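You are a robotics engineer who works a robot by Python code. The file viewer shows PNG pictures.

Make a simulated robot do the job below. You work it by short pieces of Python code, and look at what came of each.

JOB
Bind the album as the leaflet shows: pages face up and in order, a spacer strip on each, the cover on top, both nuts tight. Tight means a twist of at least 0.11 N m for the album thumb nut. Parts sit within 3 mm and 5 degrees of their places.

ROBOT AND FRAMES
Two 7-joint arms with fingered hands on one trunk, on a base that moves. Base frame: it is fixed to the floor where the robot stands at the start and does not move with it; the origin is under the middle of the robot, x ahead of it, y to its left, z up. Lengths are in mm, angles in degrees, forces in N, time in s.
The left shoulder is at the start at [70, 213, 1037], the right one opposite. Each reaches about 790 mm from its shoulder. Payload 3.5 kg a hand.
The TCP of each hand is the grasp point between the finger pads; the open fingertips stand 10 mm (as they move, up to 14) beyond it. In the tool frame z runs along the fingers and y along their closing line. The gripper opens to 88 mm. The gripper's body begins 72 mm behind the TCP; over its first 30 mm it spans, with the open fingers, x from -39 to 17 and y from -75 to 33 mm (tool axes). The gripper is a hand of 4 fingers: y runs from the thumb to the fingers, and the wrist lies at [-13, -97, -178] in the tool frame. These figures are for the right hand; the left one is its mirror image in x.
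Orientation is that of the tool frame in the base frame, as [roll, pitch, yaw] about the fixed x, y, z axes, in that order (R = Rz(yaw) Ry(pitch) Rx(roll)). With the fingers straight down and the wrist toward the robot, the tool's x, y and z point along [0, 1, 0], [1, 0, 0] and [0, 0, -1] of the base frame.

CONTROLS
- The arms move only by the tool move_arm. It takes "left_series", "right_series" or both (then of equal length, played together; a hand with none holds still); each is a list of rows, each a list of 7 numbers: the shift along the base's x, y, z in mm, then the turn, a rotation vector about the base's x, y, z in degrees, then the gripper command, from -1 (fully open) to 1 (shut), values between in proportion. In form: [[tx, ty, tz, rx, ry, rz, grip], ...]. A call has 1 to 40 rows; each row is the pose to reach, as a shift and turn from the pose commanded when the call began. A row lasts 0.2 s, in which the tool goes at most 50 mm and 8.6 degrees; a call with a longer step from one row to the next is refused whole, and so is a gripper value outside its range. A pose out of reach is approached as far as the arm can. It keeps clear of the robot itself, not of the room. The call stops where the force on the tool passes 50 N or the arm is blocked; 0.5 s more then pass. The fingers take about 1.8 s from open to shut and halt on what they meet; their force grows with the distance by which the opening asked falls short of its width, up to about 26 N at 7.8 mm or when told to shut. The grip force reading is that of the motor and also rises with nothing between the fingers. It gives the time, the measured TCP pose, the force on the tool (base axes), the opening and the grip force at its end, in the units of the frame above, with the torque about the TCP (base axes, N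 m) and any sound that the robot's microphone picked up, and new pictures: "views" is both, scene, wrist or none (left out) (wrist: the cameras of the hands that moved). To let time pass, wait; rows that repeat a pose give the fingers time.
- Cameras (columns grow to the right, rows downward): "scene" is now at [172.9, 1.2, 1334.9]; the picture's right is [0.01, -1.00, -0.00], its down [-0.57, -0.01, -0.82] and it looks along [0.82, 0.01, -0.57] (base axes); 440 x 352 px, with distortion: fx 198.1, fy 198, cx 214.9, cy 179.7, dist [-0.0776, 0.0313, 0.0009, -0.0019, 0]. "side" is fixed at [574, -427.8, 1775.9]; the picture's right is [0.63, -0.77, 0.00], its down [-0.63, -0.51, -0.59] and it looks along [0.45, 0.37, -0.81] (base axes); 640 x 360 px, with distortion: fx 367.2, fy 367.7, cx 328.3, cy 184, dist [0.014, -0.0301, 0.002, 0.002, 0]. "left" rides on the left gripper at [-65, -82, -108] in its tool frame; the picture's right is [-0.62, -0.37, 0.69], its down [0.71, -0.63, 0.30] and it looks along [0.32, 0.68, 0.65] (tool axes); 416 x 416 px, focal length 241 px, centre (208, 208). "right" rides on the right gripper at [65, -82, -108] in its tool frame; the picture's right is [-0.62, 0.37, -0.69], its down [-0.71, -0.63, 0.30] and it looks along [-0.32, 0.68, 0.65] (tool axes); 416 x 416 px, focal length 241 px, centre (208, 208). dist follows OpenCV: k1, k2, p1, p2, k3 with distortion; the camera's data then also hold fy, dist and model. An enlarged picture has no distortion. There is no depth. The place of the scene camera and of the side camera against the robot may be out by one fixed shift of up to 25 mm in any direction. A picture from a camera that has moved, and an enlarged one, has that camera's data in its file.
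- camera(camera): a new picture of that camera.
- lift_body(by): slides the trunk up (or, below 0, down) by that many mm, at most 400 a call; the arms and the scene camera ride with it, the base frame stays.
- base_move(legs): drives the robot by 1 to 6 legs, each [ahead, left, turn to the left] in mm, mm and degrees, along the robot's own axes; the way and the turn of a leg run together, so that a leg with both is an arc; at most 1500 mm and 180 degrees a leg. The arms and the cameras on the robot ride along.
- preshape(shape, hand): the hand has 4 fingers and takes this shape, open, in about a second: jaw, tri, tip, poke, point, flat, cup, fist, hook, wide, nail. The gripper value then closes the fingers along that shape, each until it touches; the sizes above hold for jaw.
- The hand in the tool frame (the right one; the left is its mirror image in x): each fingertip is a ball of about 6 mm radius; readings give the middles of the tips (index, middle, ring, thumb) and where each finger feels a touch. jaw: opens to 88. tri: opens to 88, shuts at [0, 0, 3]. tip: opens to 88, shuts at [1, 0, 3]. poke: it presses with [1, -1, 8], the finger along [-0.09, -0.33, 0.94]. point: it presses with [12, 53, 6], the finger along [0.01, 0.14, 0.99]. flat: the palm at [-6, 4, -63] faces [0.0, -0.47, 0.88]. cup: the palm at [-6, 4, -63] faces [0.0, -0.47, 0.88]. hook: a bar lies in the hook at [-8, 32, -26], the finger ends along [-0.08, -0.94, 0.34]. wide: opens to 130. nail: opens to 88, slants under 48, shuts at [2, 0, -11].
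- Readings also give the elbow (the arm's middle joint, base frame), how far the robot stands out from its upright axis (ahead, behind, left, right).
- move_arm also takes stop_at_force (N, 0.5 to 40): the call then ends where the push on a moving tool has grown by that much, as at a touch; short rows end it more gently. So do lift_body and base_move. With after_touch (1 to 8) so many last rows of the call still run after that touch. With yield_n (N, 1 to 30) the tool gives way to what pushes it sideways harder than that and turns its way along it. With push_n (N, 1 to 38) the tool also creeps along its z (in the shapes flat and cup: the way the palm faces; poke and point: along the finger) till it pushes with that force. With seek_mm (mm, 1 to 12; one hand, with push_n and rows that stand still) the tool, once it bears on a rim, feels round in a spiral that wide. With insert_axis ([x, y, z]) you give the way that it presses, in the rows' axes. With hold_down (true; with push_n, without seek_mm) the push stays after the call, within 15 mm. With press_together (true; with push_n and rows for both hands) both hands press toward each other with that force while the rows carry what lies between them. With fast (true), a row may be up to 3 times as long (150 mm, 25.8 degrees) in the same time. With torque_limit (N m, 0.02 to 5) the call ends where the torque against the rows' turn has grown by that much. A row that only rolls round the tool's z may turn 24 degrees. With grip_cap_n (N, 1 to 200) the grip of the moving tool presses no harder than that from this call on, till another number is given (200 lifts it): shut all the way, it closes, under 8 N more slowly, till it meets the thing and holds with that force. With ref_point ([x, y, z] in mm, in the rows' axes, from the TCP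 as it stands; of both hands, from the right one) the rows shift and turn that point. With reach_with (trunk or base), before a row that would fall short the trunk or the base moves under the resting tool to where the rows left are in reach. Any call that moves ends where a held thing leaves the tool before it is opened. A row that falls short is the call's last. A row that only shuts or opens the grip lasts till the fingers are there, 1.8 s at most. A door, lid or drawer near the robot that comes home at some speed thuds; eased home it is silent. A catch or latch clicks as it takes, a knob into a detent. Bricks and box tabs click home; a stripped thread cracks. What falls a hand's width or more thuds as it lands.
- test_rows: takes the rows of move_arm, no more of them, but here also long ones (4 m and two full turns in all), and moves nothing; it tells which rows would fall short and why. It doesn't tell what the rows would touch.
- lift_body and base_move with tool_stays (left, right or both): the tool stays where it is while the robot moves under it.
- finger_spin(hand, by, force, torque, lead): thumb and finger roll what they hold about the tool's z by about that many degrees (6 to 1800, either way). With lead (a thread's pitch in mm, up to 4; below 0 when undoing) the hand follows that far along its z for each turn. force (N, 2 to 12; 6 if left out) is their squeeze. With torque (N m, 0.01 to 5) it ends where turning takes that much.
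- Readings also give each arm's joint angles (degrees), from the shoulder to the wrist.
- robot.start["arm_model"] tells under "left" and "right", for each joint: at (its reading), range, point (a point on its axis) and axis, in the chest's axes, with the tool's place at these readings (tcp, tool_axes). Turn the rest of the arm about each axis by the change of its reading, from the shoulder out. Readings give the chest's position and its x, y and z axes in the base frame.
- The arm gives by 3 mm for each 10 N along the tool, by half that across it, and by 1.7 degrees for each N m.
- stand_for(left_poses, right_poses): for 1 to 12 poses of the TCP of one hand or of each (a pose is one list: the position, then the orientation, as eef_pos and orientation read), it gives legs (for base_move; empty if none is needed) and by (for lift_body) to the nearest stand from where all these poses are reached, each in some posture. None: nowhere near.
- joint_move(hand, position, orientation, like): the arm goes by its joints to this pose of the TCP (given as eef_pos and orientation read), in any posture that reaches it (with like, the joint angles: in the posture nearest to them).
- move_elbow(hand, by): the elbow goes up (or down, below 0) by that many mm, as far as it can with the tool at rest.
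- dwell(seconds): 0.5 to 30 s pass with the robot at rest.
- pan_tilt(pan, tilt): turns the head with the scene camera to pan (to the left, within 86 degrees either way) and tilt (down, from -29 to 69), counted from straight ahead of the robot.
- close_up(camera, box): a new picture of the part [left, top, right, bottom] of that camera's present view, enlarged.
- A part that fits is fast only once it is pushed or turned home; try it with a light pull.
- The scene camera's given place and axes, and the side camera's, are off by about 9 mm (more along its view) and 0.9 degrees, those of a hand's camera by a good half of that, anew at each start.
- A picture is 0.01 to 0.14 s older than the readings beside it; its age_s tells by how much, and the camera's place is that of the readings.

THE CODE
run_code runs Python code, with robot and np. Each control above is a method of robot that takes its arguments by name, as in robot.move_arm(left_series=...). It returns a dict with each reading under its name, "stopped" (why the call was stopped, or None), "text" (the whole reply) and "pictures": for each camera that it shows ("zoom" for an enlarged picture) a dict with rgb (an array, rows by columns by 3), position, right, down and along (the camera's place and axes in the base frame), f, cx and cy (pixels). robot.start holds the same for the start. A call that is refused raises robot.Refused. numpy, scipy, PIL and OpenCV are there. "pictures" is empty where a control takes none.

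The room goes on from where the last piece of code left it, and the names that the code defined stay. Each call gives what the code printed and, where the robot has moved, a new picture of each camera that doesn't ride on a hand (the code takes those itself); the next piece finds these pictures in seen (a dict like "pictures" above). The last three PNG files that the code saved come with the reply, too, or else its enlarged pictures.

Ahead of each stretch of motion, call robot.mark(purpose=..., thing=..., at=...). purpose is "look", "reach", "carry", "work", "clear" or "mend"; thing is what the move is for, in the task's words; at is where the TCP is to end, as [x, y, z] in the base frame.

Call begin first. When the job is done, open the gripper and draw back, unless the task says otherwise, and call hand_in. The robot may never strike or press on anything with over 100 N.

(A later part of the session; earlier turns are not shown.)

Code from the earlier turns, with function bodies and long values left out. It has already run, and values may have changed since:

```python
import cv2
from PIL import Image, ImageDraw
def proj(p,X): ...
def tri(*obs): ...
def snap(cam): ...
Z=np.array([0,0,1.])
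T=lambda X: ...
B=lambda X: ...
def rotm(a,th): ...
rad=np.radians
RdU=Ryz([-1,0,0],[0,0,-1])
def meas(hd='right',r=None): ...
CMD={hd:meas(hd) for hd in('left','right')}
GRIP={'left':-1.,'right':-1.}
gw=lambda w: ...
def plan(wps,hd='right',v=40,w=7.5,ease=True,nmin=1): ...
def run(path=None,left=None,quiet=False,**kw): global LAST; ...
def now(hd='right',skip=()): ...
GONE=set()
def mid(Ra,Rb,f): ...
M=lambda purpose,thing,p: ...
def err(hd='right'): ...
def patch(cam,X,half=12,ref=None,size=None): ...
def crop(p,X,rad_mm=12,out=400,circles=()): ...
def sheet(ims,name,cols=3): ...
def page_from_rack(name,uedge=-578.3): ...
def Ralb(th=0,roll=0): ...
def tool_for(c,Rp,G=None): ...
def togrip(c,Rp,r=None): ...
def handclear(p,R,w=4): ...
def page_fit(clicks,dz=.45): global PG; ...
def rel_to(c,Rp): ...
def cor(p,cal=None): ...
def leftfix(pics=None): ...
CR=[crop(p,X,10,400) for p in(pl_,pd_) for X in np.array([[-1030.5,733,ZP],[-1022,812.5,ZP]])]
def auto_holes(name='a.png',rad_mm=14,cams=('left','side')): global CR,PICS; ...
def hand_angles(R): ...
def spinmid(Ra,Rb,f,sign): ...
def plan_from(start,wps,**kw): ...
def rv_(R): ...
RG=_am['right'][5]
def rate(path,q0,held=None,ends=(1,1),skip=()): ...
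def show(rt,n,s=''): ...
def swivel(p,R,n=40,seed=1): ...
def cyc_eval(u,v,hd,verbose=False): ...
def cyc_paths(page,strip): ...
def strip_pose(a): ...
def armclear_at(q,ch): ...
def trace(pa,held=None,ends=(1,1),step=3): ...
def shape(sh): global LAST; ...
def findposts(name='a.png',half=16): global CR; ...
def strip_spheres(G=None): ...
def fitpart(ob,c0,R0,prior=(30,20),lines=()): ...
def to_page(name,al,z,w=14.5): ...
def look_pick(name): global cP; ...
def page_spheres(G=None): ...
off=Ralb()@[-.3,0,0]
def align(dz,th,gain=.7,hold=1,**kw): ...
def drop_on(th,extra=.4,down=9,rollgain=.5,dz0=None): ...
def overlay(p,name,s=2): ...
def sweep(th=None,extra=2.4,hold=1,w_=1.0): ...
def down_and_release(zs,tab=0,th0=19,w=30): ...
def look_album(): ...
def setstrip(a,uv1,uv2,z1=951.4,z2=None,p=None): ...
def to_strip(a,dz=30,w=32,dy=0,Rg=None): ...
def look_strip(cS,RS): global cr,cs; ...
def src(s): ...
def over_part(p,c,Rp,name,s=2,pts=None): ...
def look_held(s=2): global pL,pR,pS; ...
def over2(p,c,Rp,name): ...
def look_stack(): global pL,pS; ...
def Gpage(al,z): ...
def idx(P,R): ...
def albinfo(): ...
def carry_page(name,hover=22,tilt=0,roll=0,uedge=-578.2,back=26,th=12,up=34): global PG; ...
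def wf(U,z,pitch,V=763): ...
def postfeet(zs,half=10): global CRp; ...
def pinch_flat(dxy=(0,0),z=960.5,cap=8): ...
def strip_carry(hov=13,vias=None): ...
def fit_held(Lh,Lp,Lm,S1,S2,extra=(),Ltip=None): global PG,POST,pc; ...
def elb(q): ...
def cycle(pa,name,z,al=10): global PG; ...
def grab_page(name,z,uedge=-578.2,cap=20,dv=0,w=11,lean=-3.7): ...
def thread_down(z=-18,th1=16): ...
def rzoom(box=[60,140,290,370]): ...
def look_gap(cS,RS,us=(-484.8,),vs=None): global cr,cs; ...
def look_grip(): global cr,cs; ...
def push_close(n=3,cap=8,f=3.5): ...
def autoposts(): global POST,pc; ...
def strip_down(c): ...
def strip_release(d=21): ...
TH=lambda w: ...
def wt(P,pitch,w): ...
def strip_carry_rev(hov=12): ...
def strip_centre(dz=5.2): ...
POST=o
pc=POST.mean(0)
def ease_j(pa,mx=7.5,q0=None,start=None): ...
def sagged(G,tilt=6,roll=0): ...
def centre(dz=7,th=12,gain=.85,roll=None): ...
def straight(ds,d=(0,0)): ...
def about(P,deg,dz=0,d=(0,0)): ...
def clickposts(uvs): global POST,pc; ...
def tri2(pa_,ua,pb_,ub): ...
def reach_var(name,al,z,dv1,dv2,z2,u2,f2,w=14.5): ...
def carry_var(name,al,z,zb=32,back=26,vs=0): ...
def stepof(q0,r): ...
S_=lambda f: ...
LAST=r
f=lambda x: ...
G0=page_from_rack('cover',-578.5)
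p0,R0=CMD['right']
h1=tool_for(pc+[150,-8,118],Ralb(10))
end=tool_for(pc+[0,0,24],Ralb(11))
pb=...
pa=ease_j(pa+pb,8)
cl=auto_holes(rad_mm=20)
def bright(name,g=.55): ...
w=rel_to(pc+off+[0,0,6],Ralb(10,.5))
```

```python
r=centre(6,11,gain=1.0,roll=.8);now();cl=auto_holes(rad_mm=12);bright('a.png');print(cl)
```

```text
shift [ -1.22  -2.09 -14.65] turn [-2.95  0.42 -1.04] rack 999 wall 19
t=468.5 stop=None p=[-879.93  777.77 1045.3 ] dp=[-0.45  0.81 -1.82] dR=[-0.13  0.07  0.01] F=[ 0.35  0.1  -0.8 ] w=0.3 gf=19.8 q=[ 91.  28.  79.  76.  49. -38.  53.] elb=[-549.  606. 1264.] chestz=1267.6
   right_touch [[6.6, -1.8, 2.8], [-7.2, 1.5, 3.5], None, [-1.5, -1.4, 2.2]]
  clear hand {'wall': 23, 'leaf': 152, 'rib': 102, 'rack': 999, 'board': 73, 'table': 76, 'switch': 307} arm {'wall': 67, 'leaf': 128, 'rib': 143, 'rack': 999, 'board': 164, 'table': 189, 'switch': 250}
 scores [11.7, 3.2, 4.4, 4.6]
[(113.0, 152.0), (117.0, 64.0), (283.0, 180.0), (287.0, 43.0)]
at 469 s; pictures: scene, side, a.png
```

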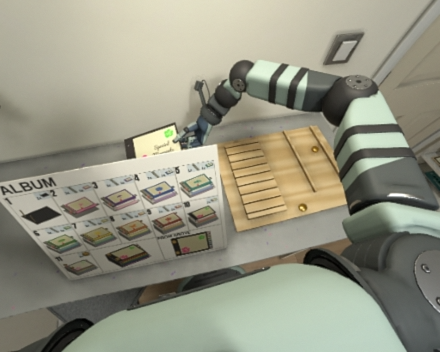

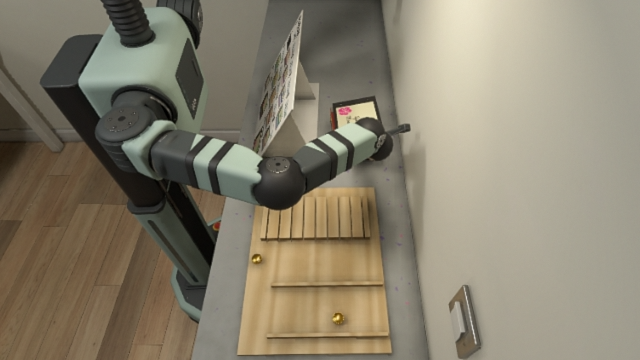

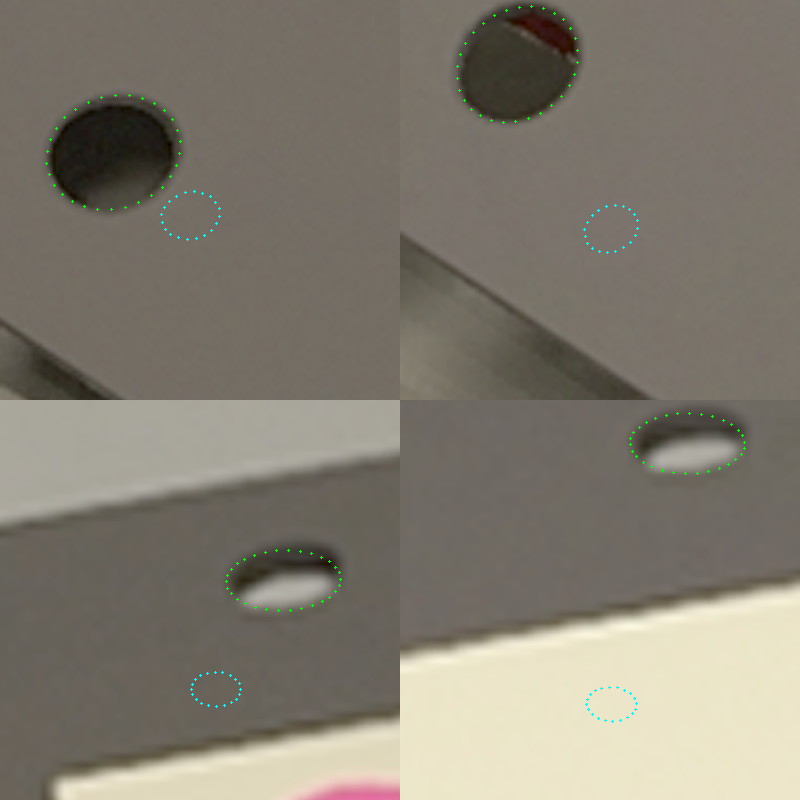

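```python
c,Rp=page_fit(cl)
for ro in(0.5,2.5):
    w=rel_to(pc+off+[0,0,6],Ralb(11,ro));print({k:round(v) for k,v in handclear(w[0]+err(),w[1]).items()},hand_angles(w[1]))
```

```text
d=80.2 roll 9.2 tilt 8.6 yaw -2.0 holes-posts [[-1.3, 4.5, 6.9], [-0.4, 3.7, 19.6]] moved in grip [-0.1  5.2  6.3] tcp in page [145.   -2.6   0.5]
{'wall': 3, 'leaf': 165, 'rib': 104, 'rack': 999, 'board': 74, 'table': 74, 'switch': 310} (np.float64(9.700625397632766), np.float64(7.906219990234511), np.float64(-12.75226291551821))
{'wall': 6, 'leaf': 163, 'rib': 104, 'rack': 999, 'board': 74, 'table': 74, 'switch': 311} (np.float64(9.97145676230028), np.float64(7.9507113374561325), np.float64(-10.778768676092827))
at 469 s; pictures: none, as the robot has not moved
```

```python
pm,Rm=meas();Xc=pm+Rm@[65,-82,-108];print(Xc);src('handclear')
pa_=patch('side',Xc);pb_=patch('scene',Xc,ref=snap('scene'))
for p,name in((pa_,'a.png'),(pb_,'b.png')):
    im=cv2.resize(np.array(p['rgb']),None,fx=2,fy=2,interpolation=cv2.INTER_CUBIC);q=cor(p)
    for dv in(0,10,20,30,909-Xc[1]):
        uv=(proj(q,B(Xc+[0,dv,0]))[0]+.5)*2-.5;cv2.drawMarker(im,(int(uv[0]),int(uv[1])),(0,255,255),cv2.MARKER_CROSS,10,1)
    Image.fromarray(im).save(name)
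```

```text
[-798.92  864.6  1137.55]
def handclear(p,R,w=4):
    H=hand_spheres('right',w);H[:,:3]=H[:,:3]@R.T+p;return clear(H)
at 469 s; pictures: a.png, b.png
```

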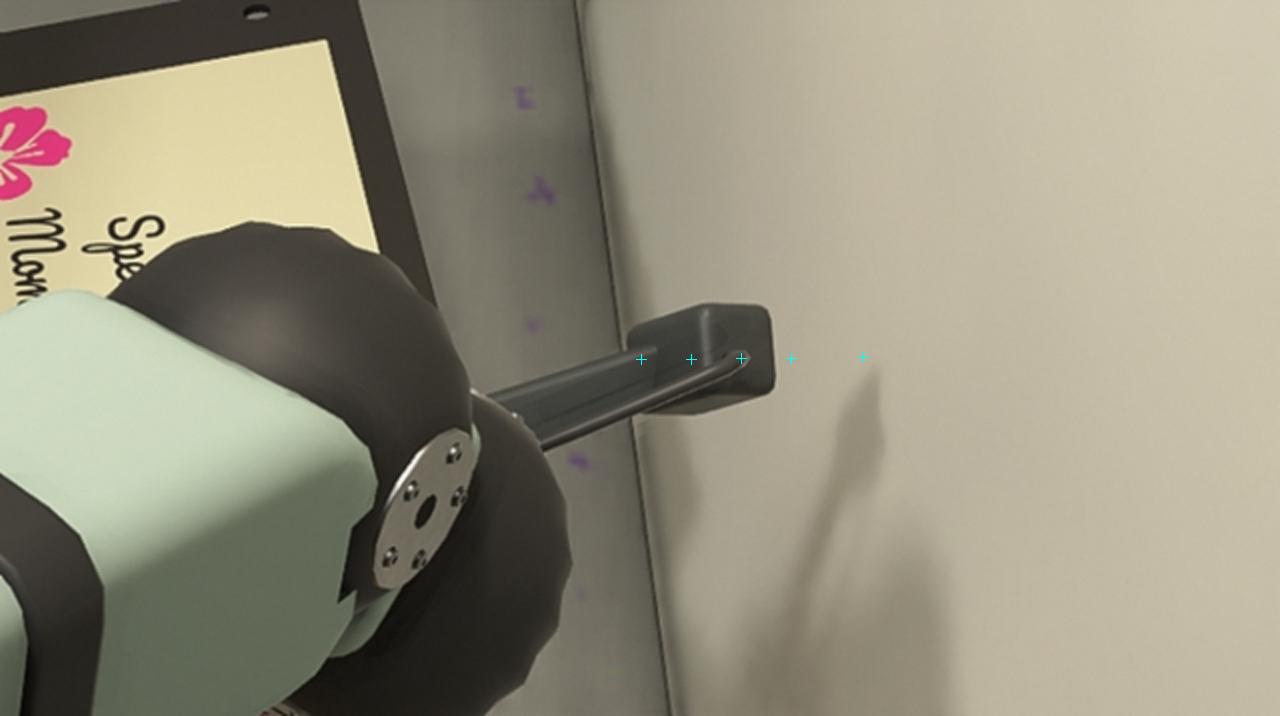

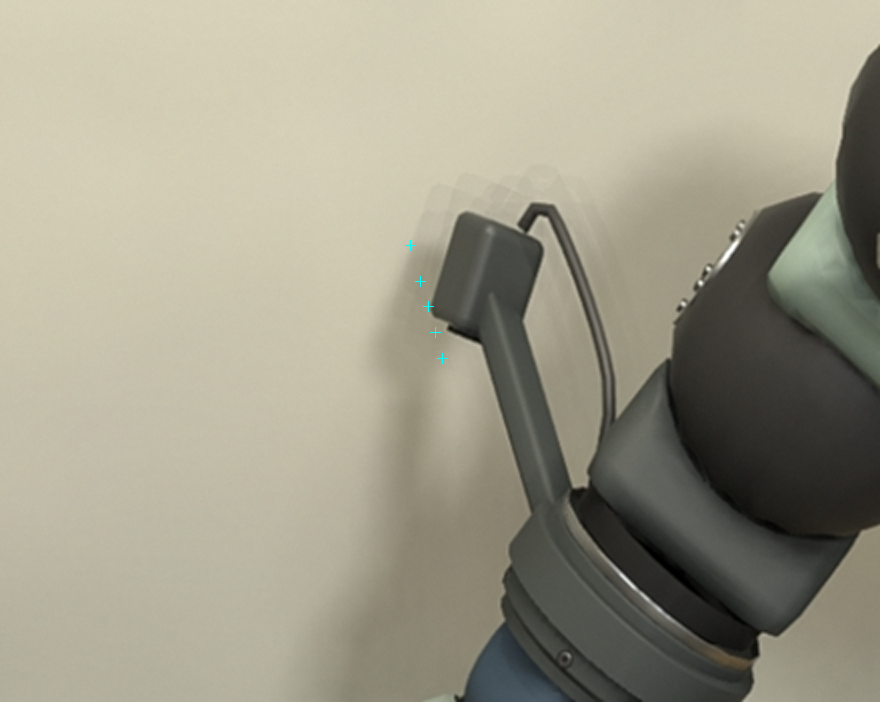

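```python
w=rel_to(pc+off+[0,0,8.5],Ralb(11,5));cl_=handclear(w[0]+err(),w[1]);print(cl_['wall'],w[0]-CMD['right'][0],hand_angles(w[1]));assert cl_['wall']>8.5
pa=plan([w],v=4,w=1.5,ease=False);r=run(pa+[pa[-1]]);now();cl=auto_holes(rad_mm=12);bright('a.png');print(cl)
```

```text
10.224283610977636 [-0.71  0.84  1.53] (np.float64(10.311855858241882), np.float64(7.993005507500937), np.float64(-8.309844949384722))
t=469.7 stop=None p=[-881.44  779.7  1046.1 ] dp=[-1.25  1.91 -2.55] dR=[-0.07  0.21  0.31] F=[-0.05  0.56  0.2 ] w=0.3 gf=20.3 q=[ 94.  24.  76.  70.  52. -44.  52.] elb=[-571.  615. 1276.] chestz=1267.6
   right_touch [[5.1, 0.4, 2.2], [-7.4, 1.2, 2.9], None, [0.1, -1.8, 1.8]]
  clear hand {'wall': 12, 'leaf': 158, 'rib': 104, 'rack': 999, 'board': 78, 'table': 78, 'switch': 313} arm {'wall': 53, 'leaf': 124, 'rib': 146, 'rack': 999, 'board': 169, 'table': 194, 'switch': 257}
 scores [9.9, 11.2, 6.1, 5.7]
[(308.0, 233.0), (292.0, 299.0), (100.0, 217.0), (95.0, 312.0)]
at 470 s; pictures: scene, side, a.png
```

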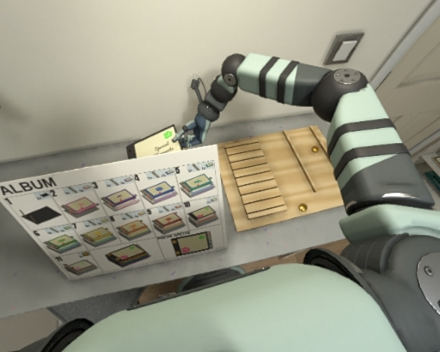

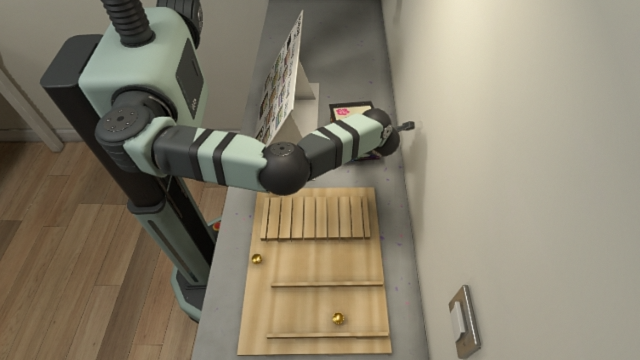

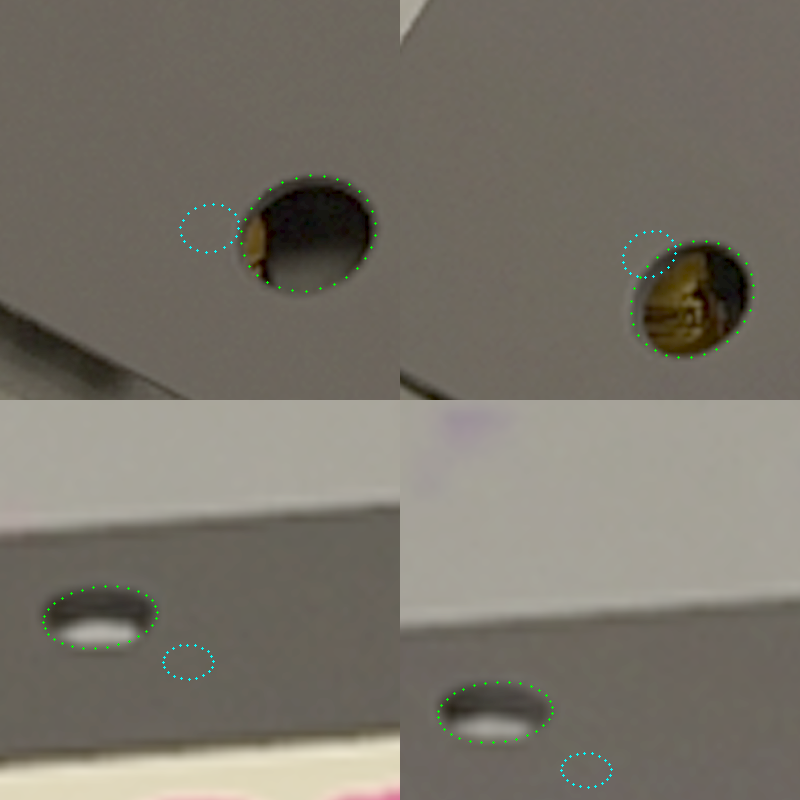

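```python
c,Rp=page_fit(cl);print(LAST['right_fingertips'])
```

```text
d=80.3 roll -1.2 tilt 12.5 yaw 2.4 holes-posts [[1.6, -5.1, 4.5], [-1.4, -5.2, 2.9]] moved in grip [ 1.2 -5.5 -4.4] tcp in page [145.2  -2.2   0.5]
[[4.7, 3.0, 3.4], [-7.2, 5.2, 2.9], [-21.4, -3.6, -55.5], [-0.6, -6.2, 1.7]]
at 470 s; pictures: none, as the robot has not moved
```

```python
r=centre(4.8,12,gain=1.0,roll=-.3);now();cl=auto_holes(rad_mm=12);bright('a.png');c,Rp=page_fit(cl)
```

```text
shift [ 0.41 -0.75 -0.21] turn [ 0.79  0.58 -2.23] rack 999 wall 15
t=470.4 stop=None p=[-880.42  777.66 1048.1 ] dp=[-0.64  0.61 -0.34] dR=[-0.33  0.13  0.09] F=[ 0.6  -0.38  0.1 ] w=0.3 gf=20.1 q=[ 92.  26.  78.  74.  51. -40.  55.] elb=[-555.  609. 1273.] chestz=1267.6
   right_touch [[4.9, 0.7, 2.3], [-7.0, 1.2, 2.8], None, [-0.7, -2.0, 1.4]]
  clear hand {'wall': 18, 'leaf': 152, 'rib': 102, 'rack': 999, 'board': 78, 'table': 79, 'switch': 311} arm {'wall': 62, 'leaf': 125, 'rib': 144, 'rack': 999, 'board': 169, 'table': 194, 'switch': 253}
 scores [21.1, 11.5, 6.5, 6.3]
 d=79.9 roll -0.2 tilt 12.5 yaw -0.2 holes-posts [[-0.6, -0.4, 5.6], [-0.3, -0.6, 5.4]] moved in grip [-0.8  0.3 -1.3] tcp in page [146.2  -2.6   0.5]
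at 470 s; pictures: scene, side, a.png
```

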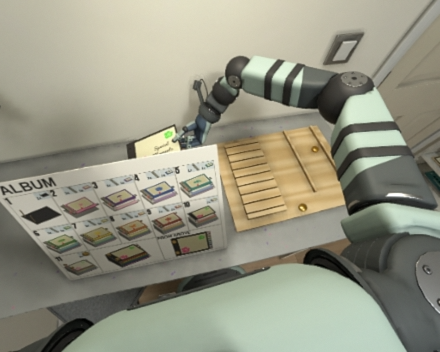

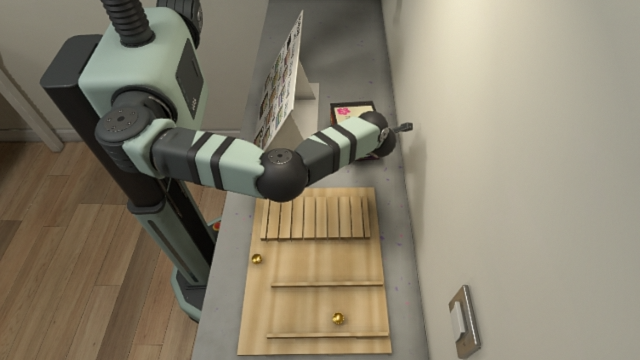

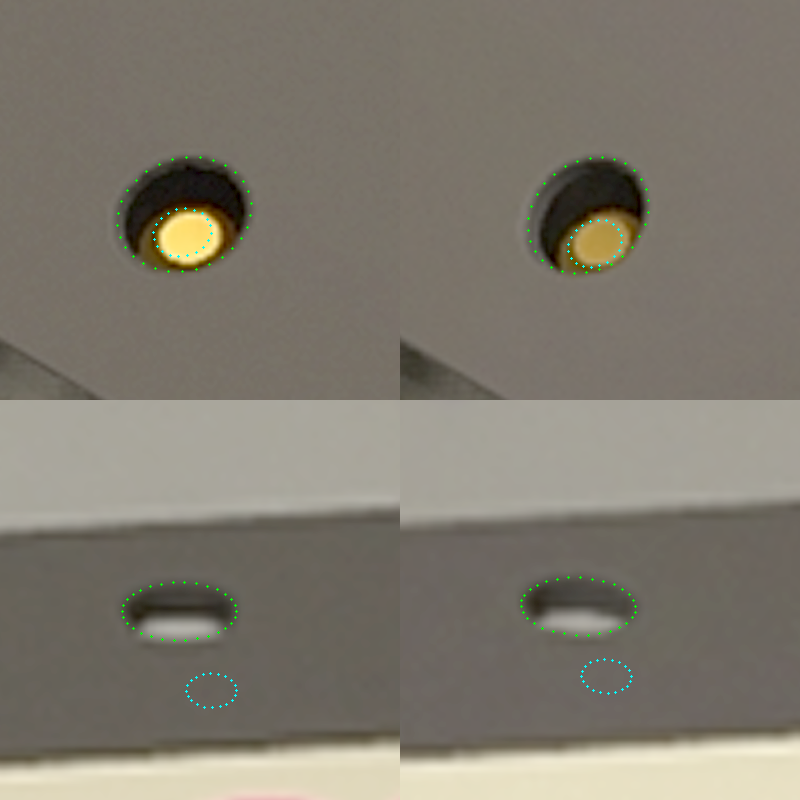

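```python
r=straight((1.5,3.5,6.5,10,13.5),(.3,.2))
```

```text
t=471.9 stop=None p=[-880.88  777.26 1033.1 ] dp=[-1.4   0.02 -1.84] dR=[-0.31  0.03  0.1 ] F=[ 1.22 -0.11  0.  ] w=0.3 gf=19.5 q=[ 91.  26.  78.  73.  50. -40.  54.] elb=[-556.  611. 1267.] chestz=1267.7
   right_touch [[6.7, -0.3, 2.8], [-4.5, 0.5, 3.1], None, [1.1, -3.1, 2.1]]
  clear hand {'wall': 18, 'leaf': 158, 'rib': 99, 'rack': 999, 'board': 67, 'table': 65, 'switch': 311} arm {'wall': 62, 'leaf': 125, 'rib': 140, 'rack': 999, 'board': 155, 'table': 180, 'switch': 253}
at 472 s; pictures: scene, side, a.png, b.png
```

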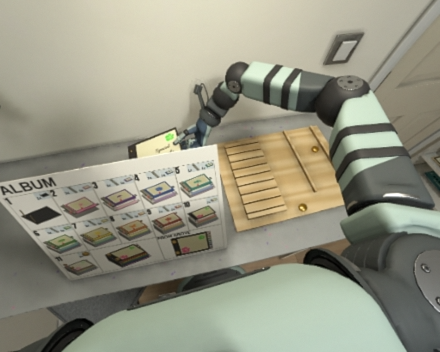

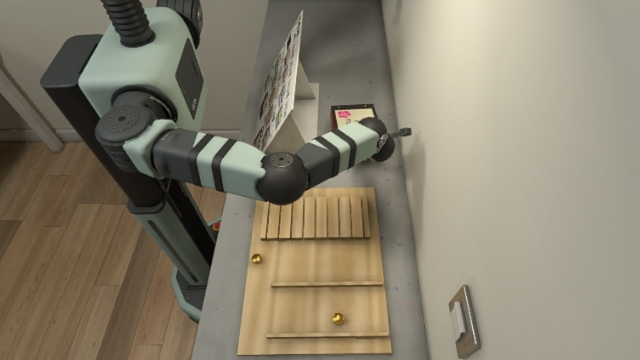

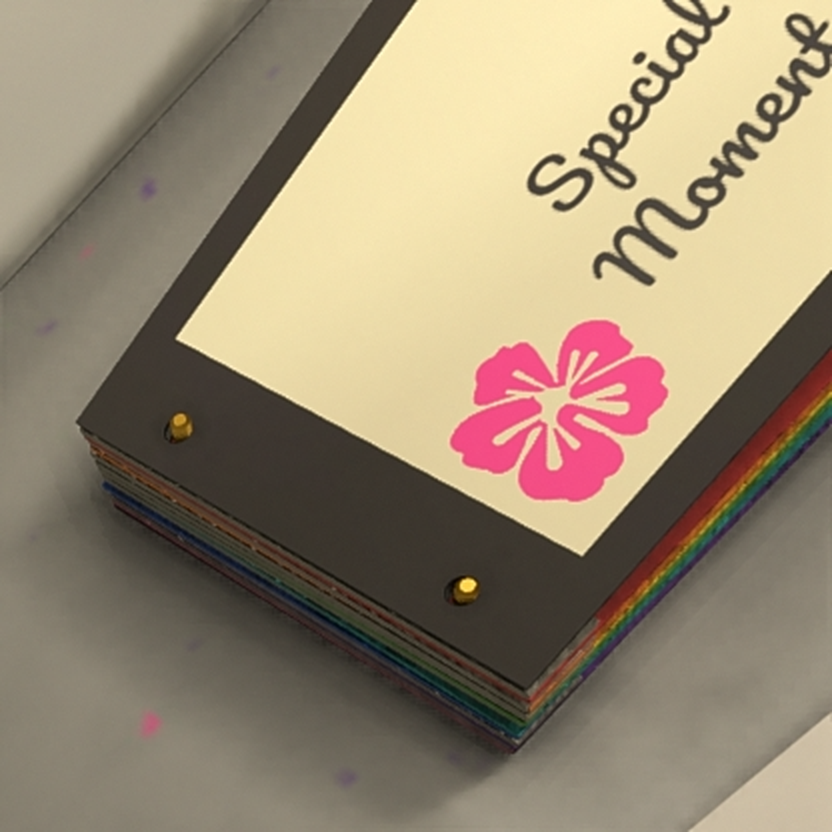

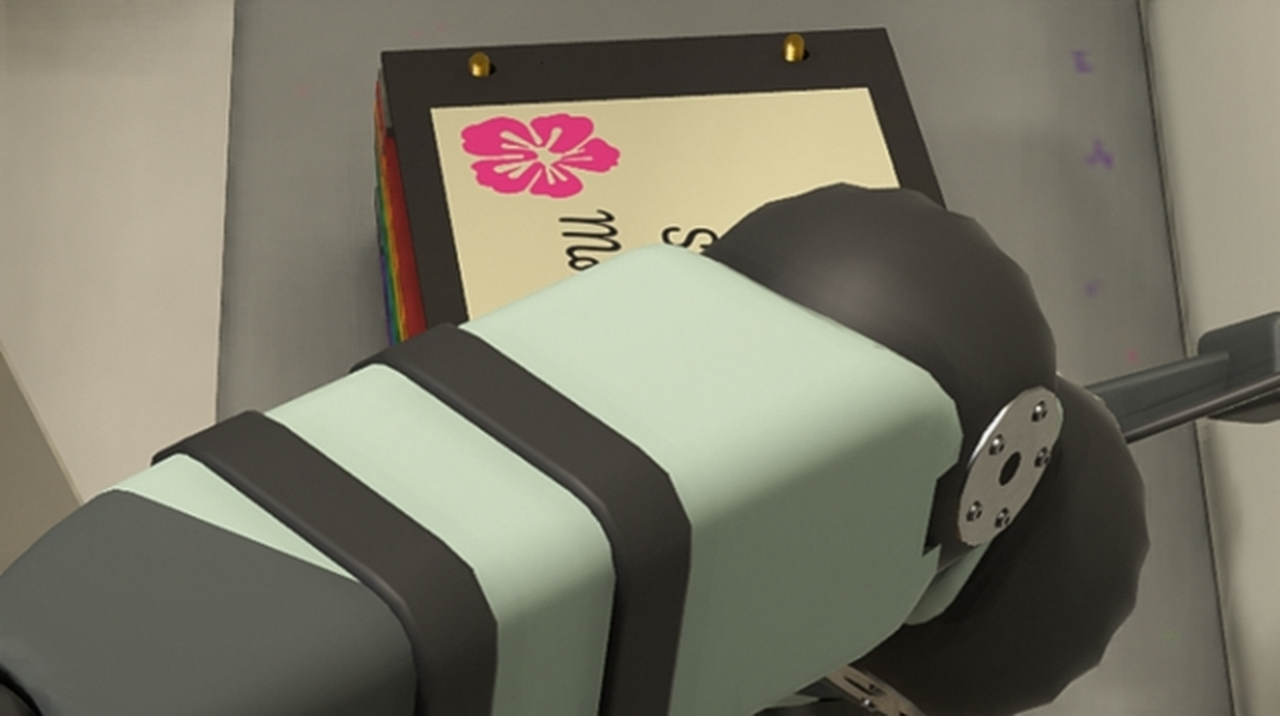

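```python
PG=togrip(pc+[-.8,0.3,-5.7],Ralb(11.1,0));print(-PG[1].T@PG[0]);p1,p2=down_and_release(998.8,tab=0,th0=11.2,w=27);print([(x[0]-CMD['right'][0]).round(1) for x in p1])
print([(x[0].round(0).tolist()) for x in p2])
```

```text
[145.27  -4.23   0.44]
hand 9.994955421743041 5.608525193545418 -7.41478308309584
F0 [ 142.76   -6.64 1013.52]
 14 rows; margin 17.0 err 0 step 3 {'wall': 17, 'leaf': 86, 'rib': 100, 'rack': 999, 'board': 66, 'table': 62, 'switch': 253} end q [111.  13.  66.  78.  67. -29.  60.]
  test: every row is in reach
[999, 999, 999, 999, 999, 999, 999, 999, 999, 999, 999, 999, 999, 999]
[array([ 0.5, -0.3, -0. ]), array([ 0.5, -0.3, -0. ])]
[[-880.0, 777.0, 1034.0], [-880.0, 776.0, 1032.0], [-881.0, 776.0, 1030.0], [-881.0, 775.0, 1030.0], [-880.0, 775.0, 1030.0], [-879.0, 774.0, 1032.0], [-869.0, 774.0, 1030.0], [-859.0, 775.0, 1031.0], [-859.0, 775.0, 1035.0], [-858.0, 775.0, 1046.0], [-858.0, 775.0, 1056.0], [-858.0, 775.0, 1062.0]]
at 472 s; pictures: scene, side
```

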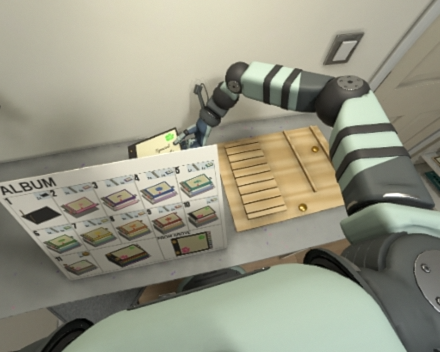

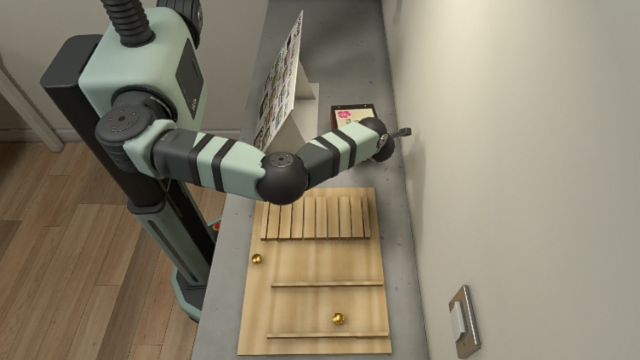

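```python
r=run(p1[-1:]);M('clear','cover',p2[-1][0]);r=run(p2);now();look_stack();autoposts();albinfo()
```

```text
t=472.6 stop=None p=[-879.7   775.09 1032.4 ] dp=[-0.68 -1.88 -2.52] dR=[-0.32  0.13  0.2 ] F=[0.05 0.22 0.7 ] w=0.3 gf=0.1 q=[ 91.  26.  78.  73.  50. -39.  54.] elb=[-558.  611. 1266.] chestz=1267.7
   right_touch [[5.9, -0.4, 4.1], [-5.4, 1.1, 4.5], None, [0.4, -3.6, 2.5]]
t=475.5 stop=None p=[-858.6   775.59 1059.  ] dp=[-0.34  0.55 -2.75] dR=[-0.13  0.18 -0.07] F=[ 0.09 -0.21 -0.1 ] w=29.0 gf=0.0 q=[109.  13.  69.  77.  70. -26.  58.] elb=[-617.  611. 1352.] chestz=1267.6
  clear hand {'wall': 49, 'leaf': 114, 'rib': 110, 'rack': 999, 'board': 101, 'table': 100, 'switch': 390} arm {'wall': 95, 'leaf': 95, 'rib': 147, 'rack': 999, 'board': 251, 'table': 267, 'switch': 315}
 posts moved [[0.1, -0.1, 0.0], [0.4, 0.2, 0.0]] d 80.4
yaw 4.3 shift [-32.24   0.62] 32.2 [[-1019.13   729.84  1010.4 ]
 [-1025.17   809.99  1010.4 ]]
at 476 s; pictures: scene, side, a.png, b.png
```

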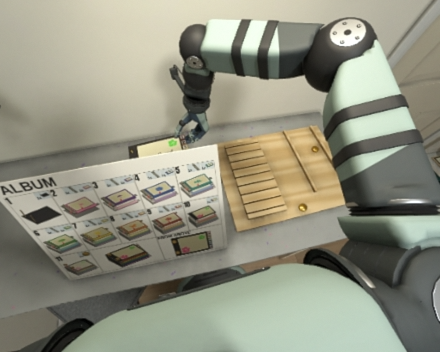

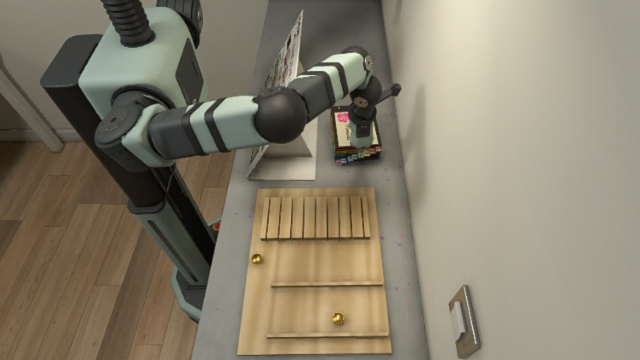

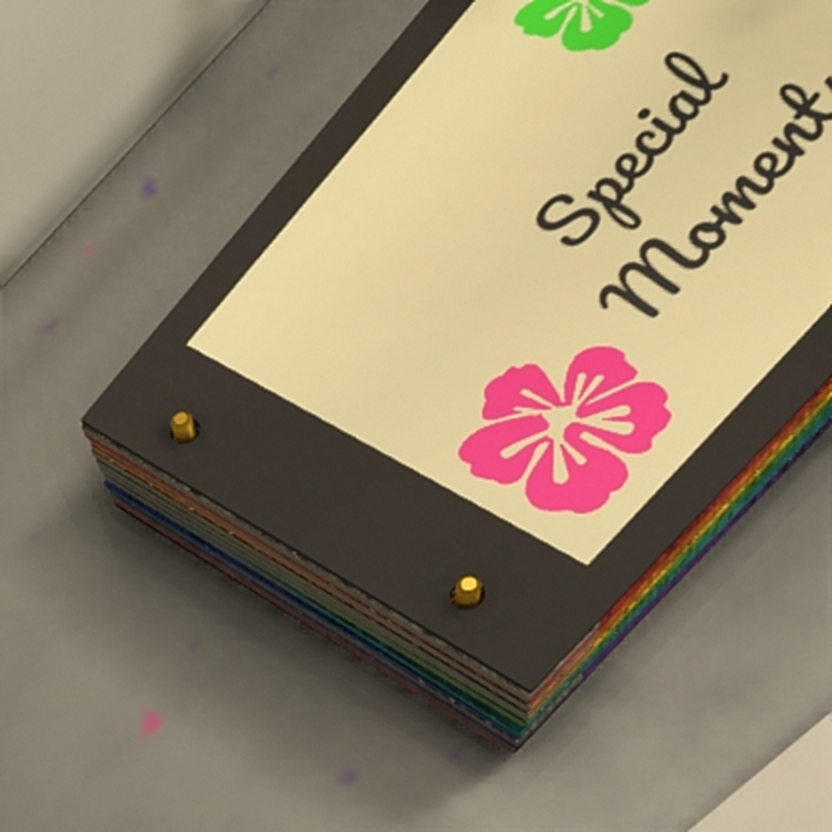

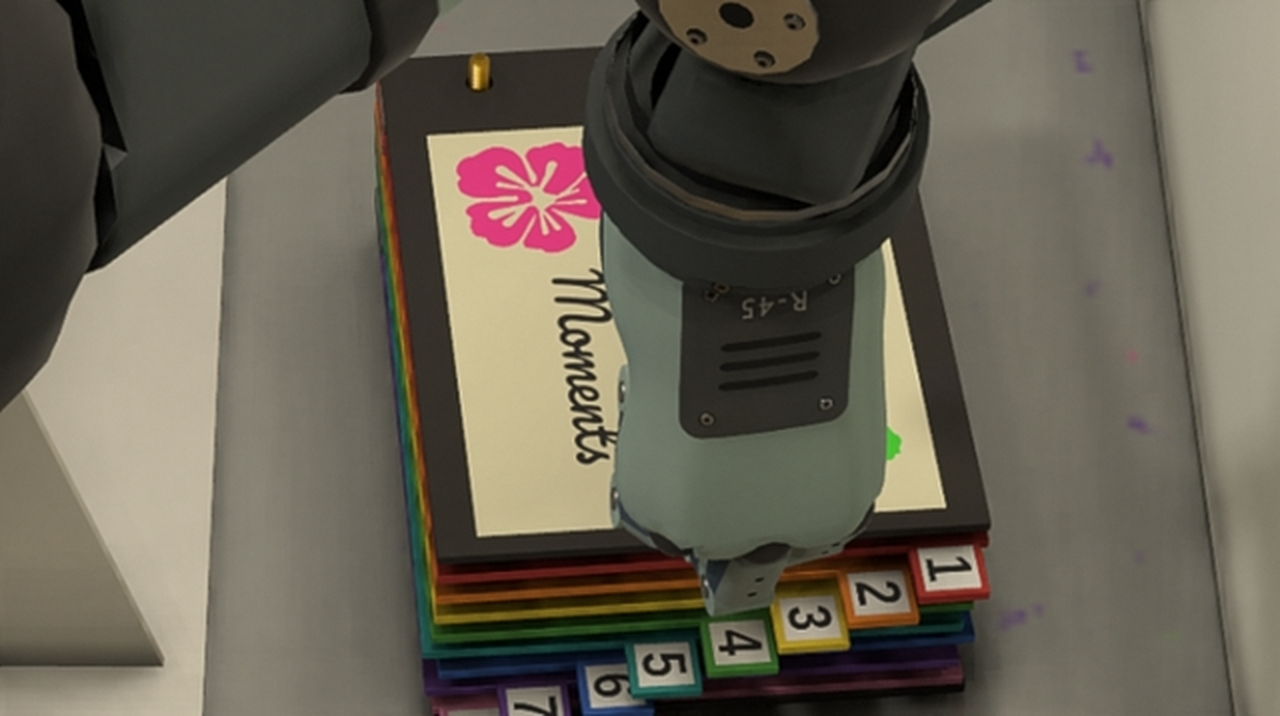

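```python
pE=patch('side',[-865,782,970]);A=Ralb();pcz=np.r_[pc[:2],0]
def cropzoom(p,box,s):
    im=np.array(p['rgb'])[box[1]:box[3],box[0]:box[2]];return cv2.resize(im,None,fx=s,fy=s,interpolation=cv2.INTER_CUBIC)
names=['back','pink','purple','blue','teal','green','yellow','orange','red','cover'];zt=[942]+[946+7*i for i in range(8)]+[1002]
q=cor(pE);ims=[]
for sy in(-65,65):
    uvs=[proj(q,B(pcz+A@[159,sy,z]))[0] for z in zt];m=np.mean(uvs,0);box=[int(m[0]-25),int(m[1]-50),int(m[0]+25),int(m[1]+50)]
    im=cropzoom(pE,box,8);im=(255*(im/255.)**.6).astype(np.uint8)
    for uv in uvs:
        x=(uv-box[:2]+.5)*8-.5;cv2.drawMarker(im,(int(x[0]),int(x[1])),(255,255,255),cv2.MARKER_CROSS,12,1)
    ims.append(im)
Image.fromarray(np.hstack(ims)).save('a.png');print(q['f']/np.linalg.norm(B([-865,782,970])-q['position'])*8,'px/mm')
```

```text
16.598274953890726 px/mm
at 476 s; pictures: a.png
```

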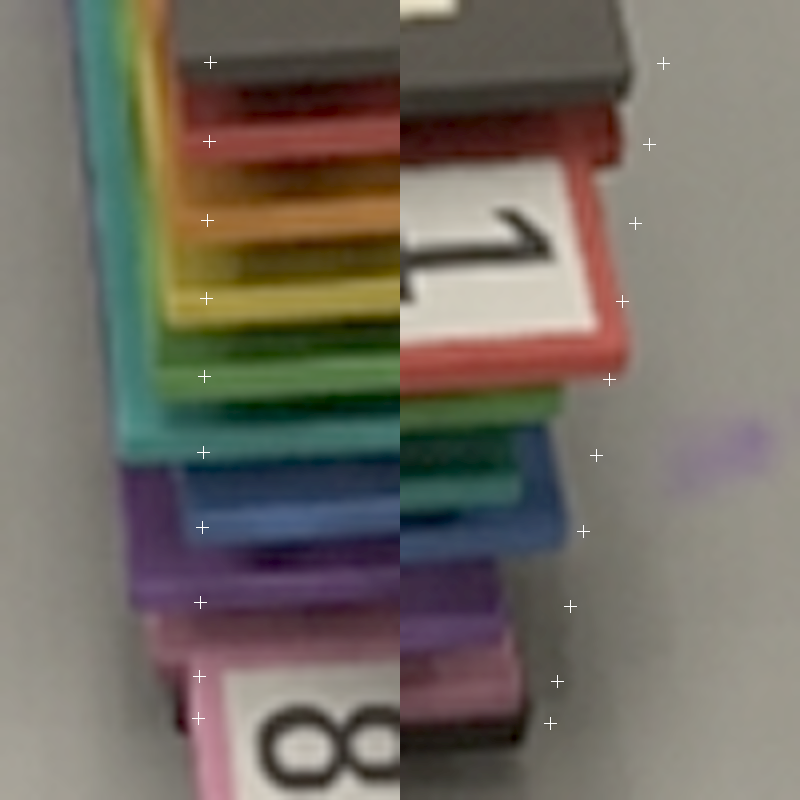

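```python
sc=snap('scene')
pA=patch('scene',[-550,521,955],ref=sc);pB=patch('scene',[-411.6,711.5,955],ref=sc);sA=patch('side',[-550,521,955]);sB=patch('side',[-411.6,711.5,955])
ims=[];CN=[]
for p,X in((pA,[-550,521,955]),(pB,[-411.6,711.5,955]),(sA,[-550,521,955]),(sB,[-411.6,711.5,955])):
    cc=crop(p,np.array(X,float),20,400);CN.append(cc);ims.append(cc[0])
sheet(ims,'a.png',2)
p=patch('left',POST.mean(0));p['fix']=leftfix();sheet([crop(p,X-[0,0,4],7,400)[0] for X in POST],'b.png',2)
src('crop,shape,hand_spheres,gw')
```

```text
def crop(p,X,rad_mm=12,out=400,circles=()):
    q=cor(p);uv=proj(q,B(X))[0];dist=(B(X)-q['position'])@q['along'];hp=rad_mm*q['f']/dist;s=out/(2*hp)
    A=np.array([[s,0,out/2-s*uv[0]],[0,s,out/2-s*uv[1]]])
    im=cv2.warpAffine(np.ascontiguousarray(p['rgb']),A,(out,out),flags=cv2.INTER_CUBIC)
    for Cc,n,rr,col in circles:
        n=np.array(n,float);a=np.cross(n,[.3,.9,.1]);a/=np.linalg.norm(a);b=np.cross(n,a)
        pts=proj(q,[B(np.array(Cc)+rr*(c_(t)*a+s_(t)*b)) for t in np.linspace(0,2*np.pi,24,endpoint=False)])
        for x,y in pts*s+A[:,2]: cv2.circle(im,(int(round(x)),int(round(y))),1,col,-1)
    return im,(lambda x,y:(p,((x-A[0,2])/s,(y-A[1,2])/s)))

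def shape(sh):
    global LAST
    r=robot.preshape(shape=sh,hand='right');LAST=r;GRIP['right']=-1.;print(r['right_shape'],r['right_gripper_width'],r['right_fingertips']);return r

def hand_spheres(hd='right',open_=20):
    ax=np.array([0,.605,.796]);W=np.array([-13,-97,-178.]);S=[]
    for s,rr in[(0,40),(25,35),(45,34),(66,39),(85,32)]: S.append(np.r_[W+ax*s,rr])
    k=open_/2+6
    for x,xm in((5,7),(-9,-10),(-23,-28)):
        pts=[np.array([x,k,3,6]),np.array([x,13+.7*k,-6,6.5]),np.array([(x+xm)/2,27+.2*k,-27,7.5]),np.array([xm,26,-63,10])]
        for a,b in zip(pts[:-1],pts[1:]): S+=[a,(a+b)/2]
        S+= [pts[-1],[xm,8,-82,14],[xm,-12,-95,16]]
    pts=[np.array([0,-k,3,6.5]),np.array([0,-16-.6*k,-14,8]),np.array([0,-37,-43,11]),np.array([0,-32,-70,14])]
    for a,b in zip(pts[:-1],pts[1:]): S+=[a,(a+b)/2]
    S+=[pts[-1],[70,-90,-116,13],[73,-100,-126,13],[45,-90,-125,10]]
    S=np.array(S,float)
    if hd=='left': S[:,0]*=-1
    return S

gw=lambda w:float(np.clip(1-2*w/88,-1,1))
at 476 s; pictures: a.png, b.png
```

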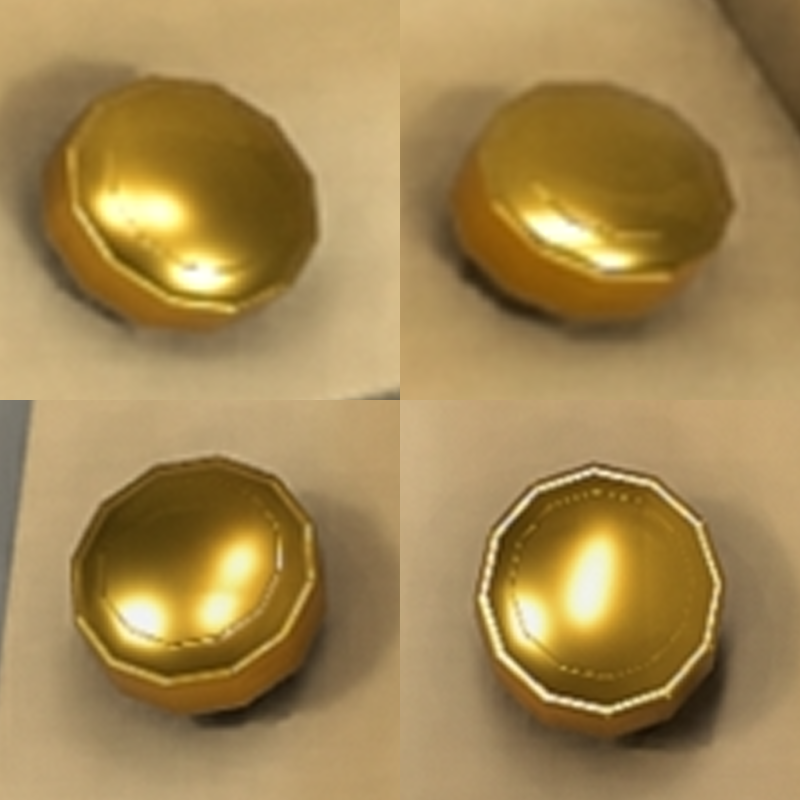

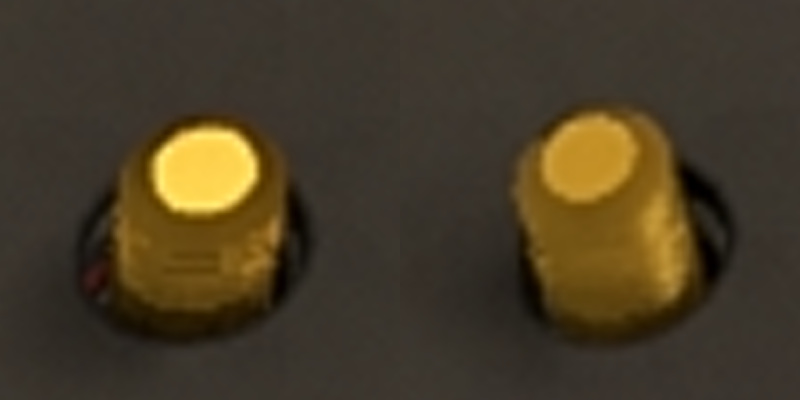

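```python
def tric(a,ua,b,ub):
    x=a[1](*ua);y=b[1](*ub);X,e=tri((cor(x[0]),x[1]),(cor(y[0]),y[1]));return T(X),np.round(e,1)
NA,e=tric(CN[0],(195,193),CN[2],(193,168));print('A top',NA,e)
NB,e=tric(CN[1],(204,180),CN[3],(198,189));print('B top',NB,e)
ims=[]
for p,N in((pA,NA),(pB,NB),(sA,NA),(sB,NB)):
    ims.append(crop(p,np.r_[N[:2],955],20,400,[(N,Z,12.2,(0,255,255)),(N-[0,0,8],Z,12.2,(255,0,255)),(np.r_[N[:2],948.4],Z,7,(0,255,0))])[0])
sheet(ims,'a.png',2)
```

```text
A top [-551.97  520.8   958.39] [0.2 0.2]
B top [-412.1   711.63  957.74] [0.4 0.4]
at 476 s; pictures: a.png
```

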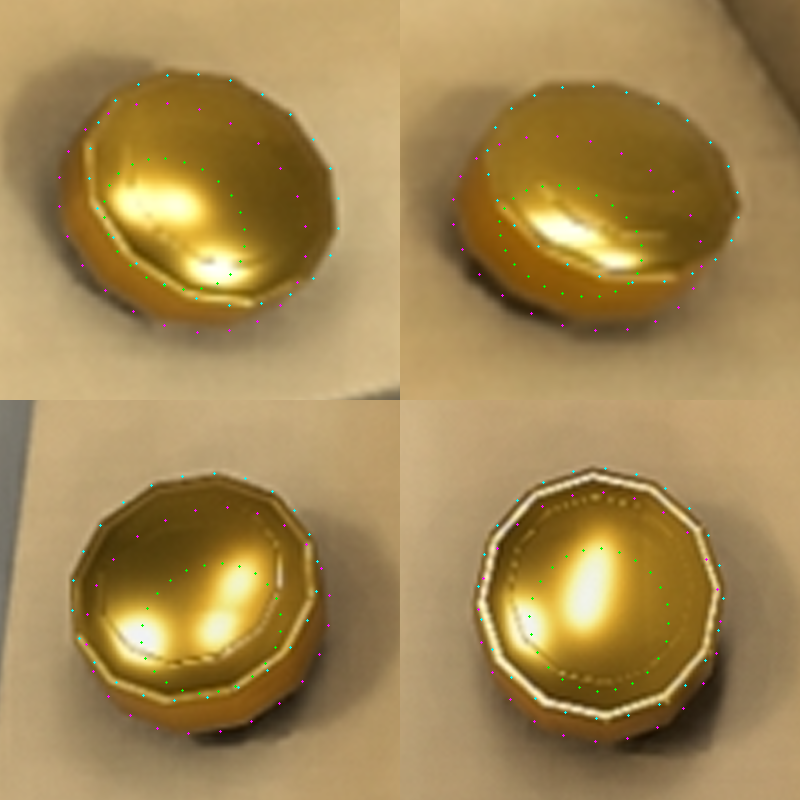

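```python
Rd=lambda psi:rotm(Z,rad(psi))@RdU
qs=np.array([101,-5,57,60,20,-35,-89.]);ps=(np.array([-1025,770,1030.]),Rd(4))
for i in range(2):
    for psi in(-30,-15,0,15,30,45):
        tg=np.r_[POST[i,:2],1011];pa=plan_from(ps,[(tg+[0,0,25],Rd(psi)),(tg,Rd(psi))],v=15,w=6);pa=[(p,R,gw(30)) for p,R,g in pa]
        r_=rate(pa,qs,ends=(len(pa)-2,0));print(i,psi,'mar',r_['mar'][-1].round(),'err',round(r_['err']),{k:round(v) for k,v in r_['cl'].items() if k in('wall','leaf','rib')},r_['Q'][-1].round())
print(RG)
```

```text
0 -30 mar 22.0 err 0 {'wall': 139, 'leaf': 11, 'rib': -6} [107.  -1.  61.  87.  30.   2. -55.]
0 -15 mar 22.0 err 0 {'wall': 143, 'leaf': 23, 'rib': 5} [106.  -1.  60.  83.  24.  -9. -70.]
0 0 mar 21.0 err 0 {'wall': 129, 'leaf': 31, 'rib': 27} [105.  -2.  57.  76.  20. -23. -82.]
0 15 mar 17.0 err 0 {'wall': 105, 'leaf': 34, 'rib': 55} [105.  -6.  53.  67.  16. -38. -93.]
0 30 mar 11.0 err 0 {'wall': 83, 'leaf': 29, 'rib': 60} [ 103.  -12.   48.   56.   11.  -54. -102.]
0 45 mar 4.0 err 0 {'wall': 65, 'leaf': 11, 'rib': 56} [  99.  -19.   41.   41.    4.  -70. -108.]
1 -30 mar 15.0 err 0 {'wall': 59, 'leaf': 29, 'rib': 67} [102.  -8.  58.  62.  28. -13. -63.]
1 -15 mar 14.0 err 0 {'wall': 63, 'leaf': 27, 'rib': 84} [100.  -9.  55.  54.  23. -27. -76.]
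1 0 mar 10.0 err 0 {'wall': 49, 'leaf': 14, 'rib': 83} [ 98. -13.  50.  41.  18. -44. -86.]
1 15 mar 1.0 err 1 {'wall': 26, 'leaf': -32, 'rib': 40} [ 88. -22.  35.  15.  -3. -68. -81.]
1 30 mar 1.0 err 45 {'wall': 32, 'leaf': -23, 'rib': 50} [  94.  -22.   35.   23.    8.  -76. -103.]
1 45 mar 7.0 err 63 {'wall': 6, 'leaf': -34, 'rib': 37} [  96.  -16.   39.   26.   -0.  -80. -106.]
[[ -66.  170.]
 [ -23.  147.]
 [-147.  147.]
 [   2.  144.]
 [ -84.   84.]
 [-115.  115.]
 [-172.  172.]]
at 476 s; pictures: none, as the robot has not moved
```

```python
def to_nut(N,psi,dz=26,w=36,vias=None):
    p0,R0=CMD['right'];Rg=Rd(psi);S_=lambda f:spinmid(R0,Rg,f,-1);g=gw(w);tg=np.r_[N[:2],958.7]
    ws=[(p0+[15,0,32],S_(.05),gw(80)),([-770,765,1108],S_(.25),gw(65)),([-630,752,1100],S_(.58),gw(48)),([-490,730,1072],S_(.88),g),(tg+[-4,0,dz+32],Rg,g),(tg+[0,0,dz],Rg,g)]
    return plan(ws,v=44,w=8)
keep=GRIP['right'];GRIP['right']=-1.
for psi in(-45,-60,-90):
    pa=to_nut(NB,psi);pb=ease_j(pa,8);trace(pb,step=0)
GRIP['right']=keep
```

```text
steps [4, 7, 7, 7, 8, 8, 9, 10, 11, 11, 12, 12, 13, 14, 14, 15, 14, 6, 4]
 26 rows; margin 13.0 err 0 step 8 {'wall': 62, 'leaf': 115, 'rib': 117, 'rack': 999, 'board': 27, 'table': 52, 'switch': 127} end q [ 132.   81.   29.   84.   40.  -31. -121.]
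  test: every row is in reach
 steps [4, 7, 7, 7, 7, 8, 9, 10, 11, 12, 12, 13, 14, 15, 16, 14, 6, 5]
 24 rows; margin 13.0 err 0 step 8 {'wall': 61, 'leaf': 114, 'rib': 117, 'rack': 999, 'board': 27, 'table': 52, 'switch': 126} end q [ 136.   88.   32.   92.   43.  -16. -110.]
  test: every row is in reach
 steps [3, 6, 6, 7, 7, 8, 9, 11, 13, 15, 17, 16, 16, 6, 4]
 21 rows; margin 12.0 err 0 step 8 {'wall': 60, 'leaf': 113, 'rib': 122, 'rack': 999, 'board': 27, 'table': 52, 'switch': 132} end q [139.  94.  34. 105.  47.  12. -82.]
  test: every row is in reach
at 476 s; pictures: scene, side
```

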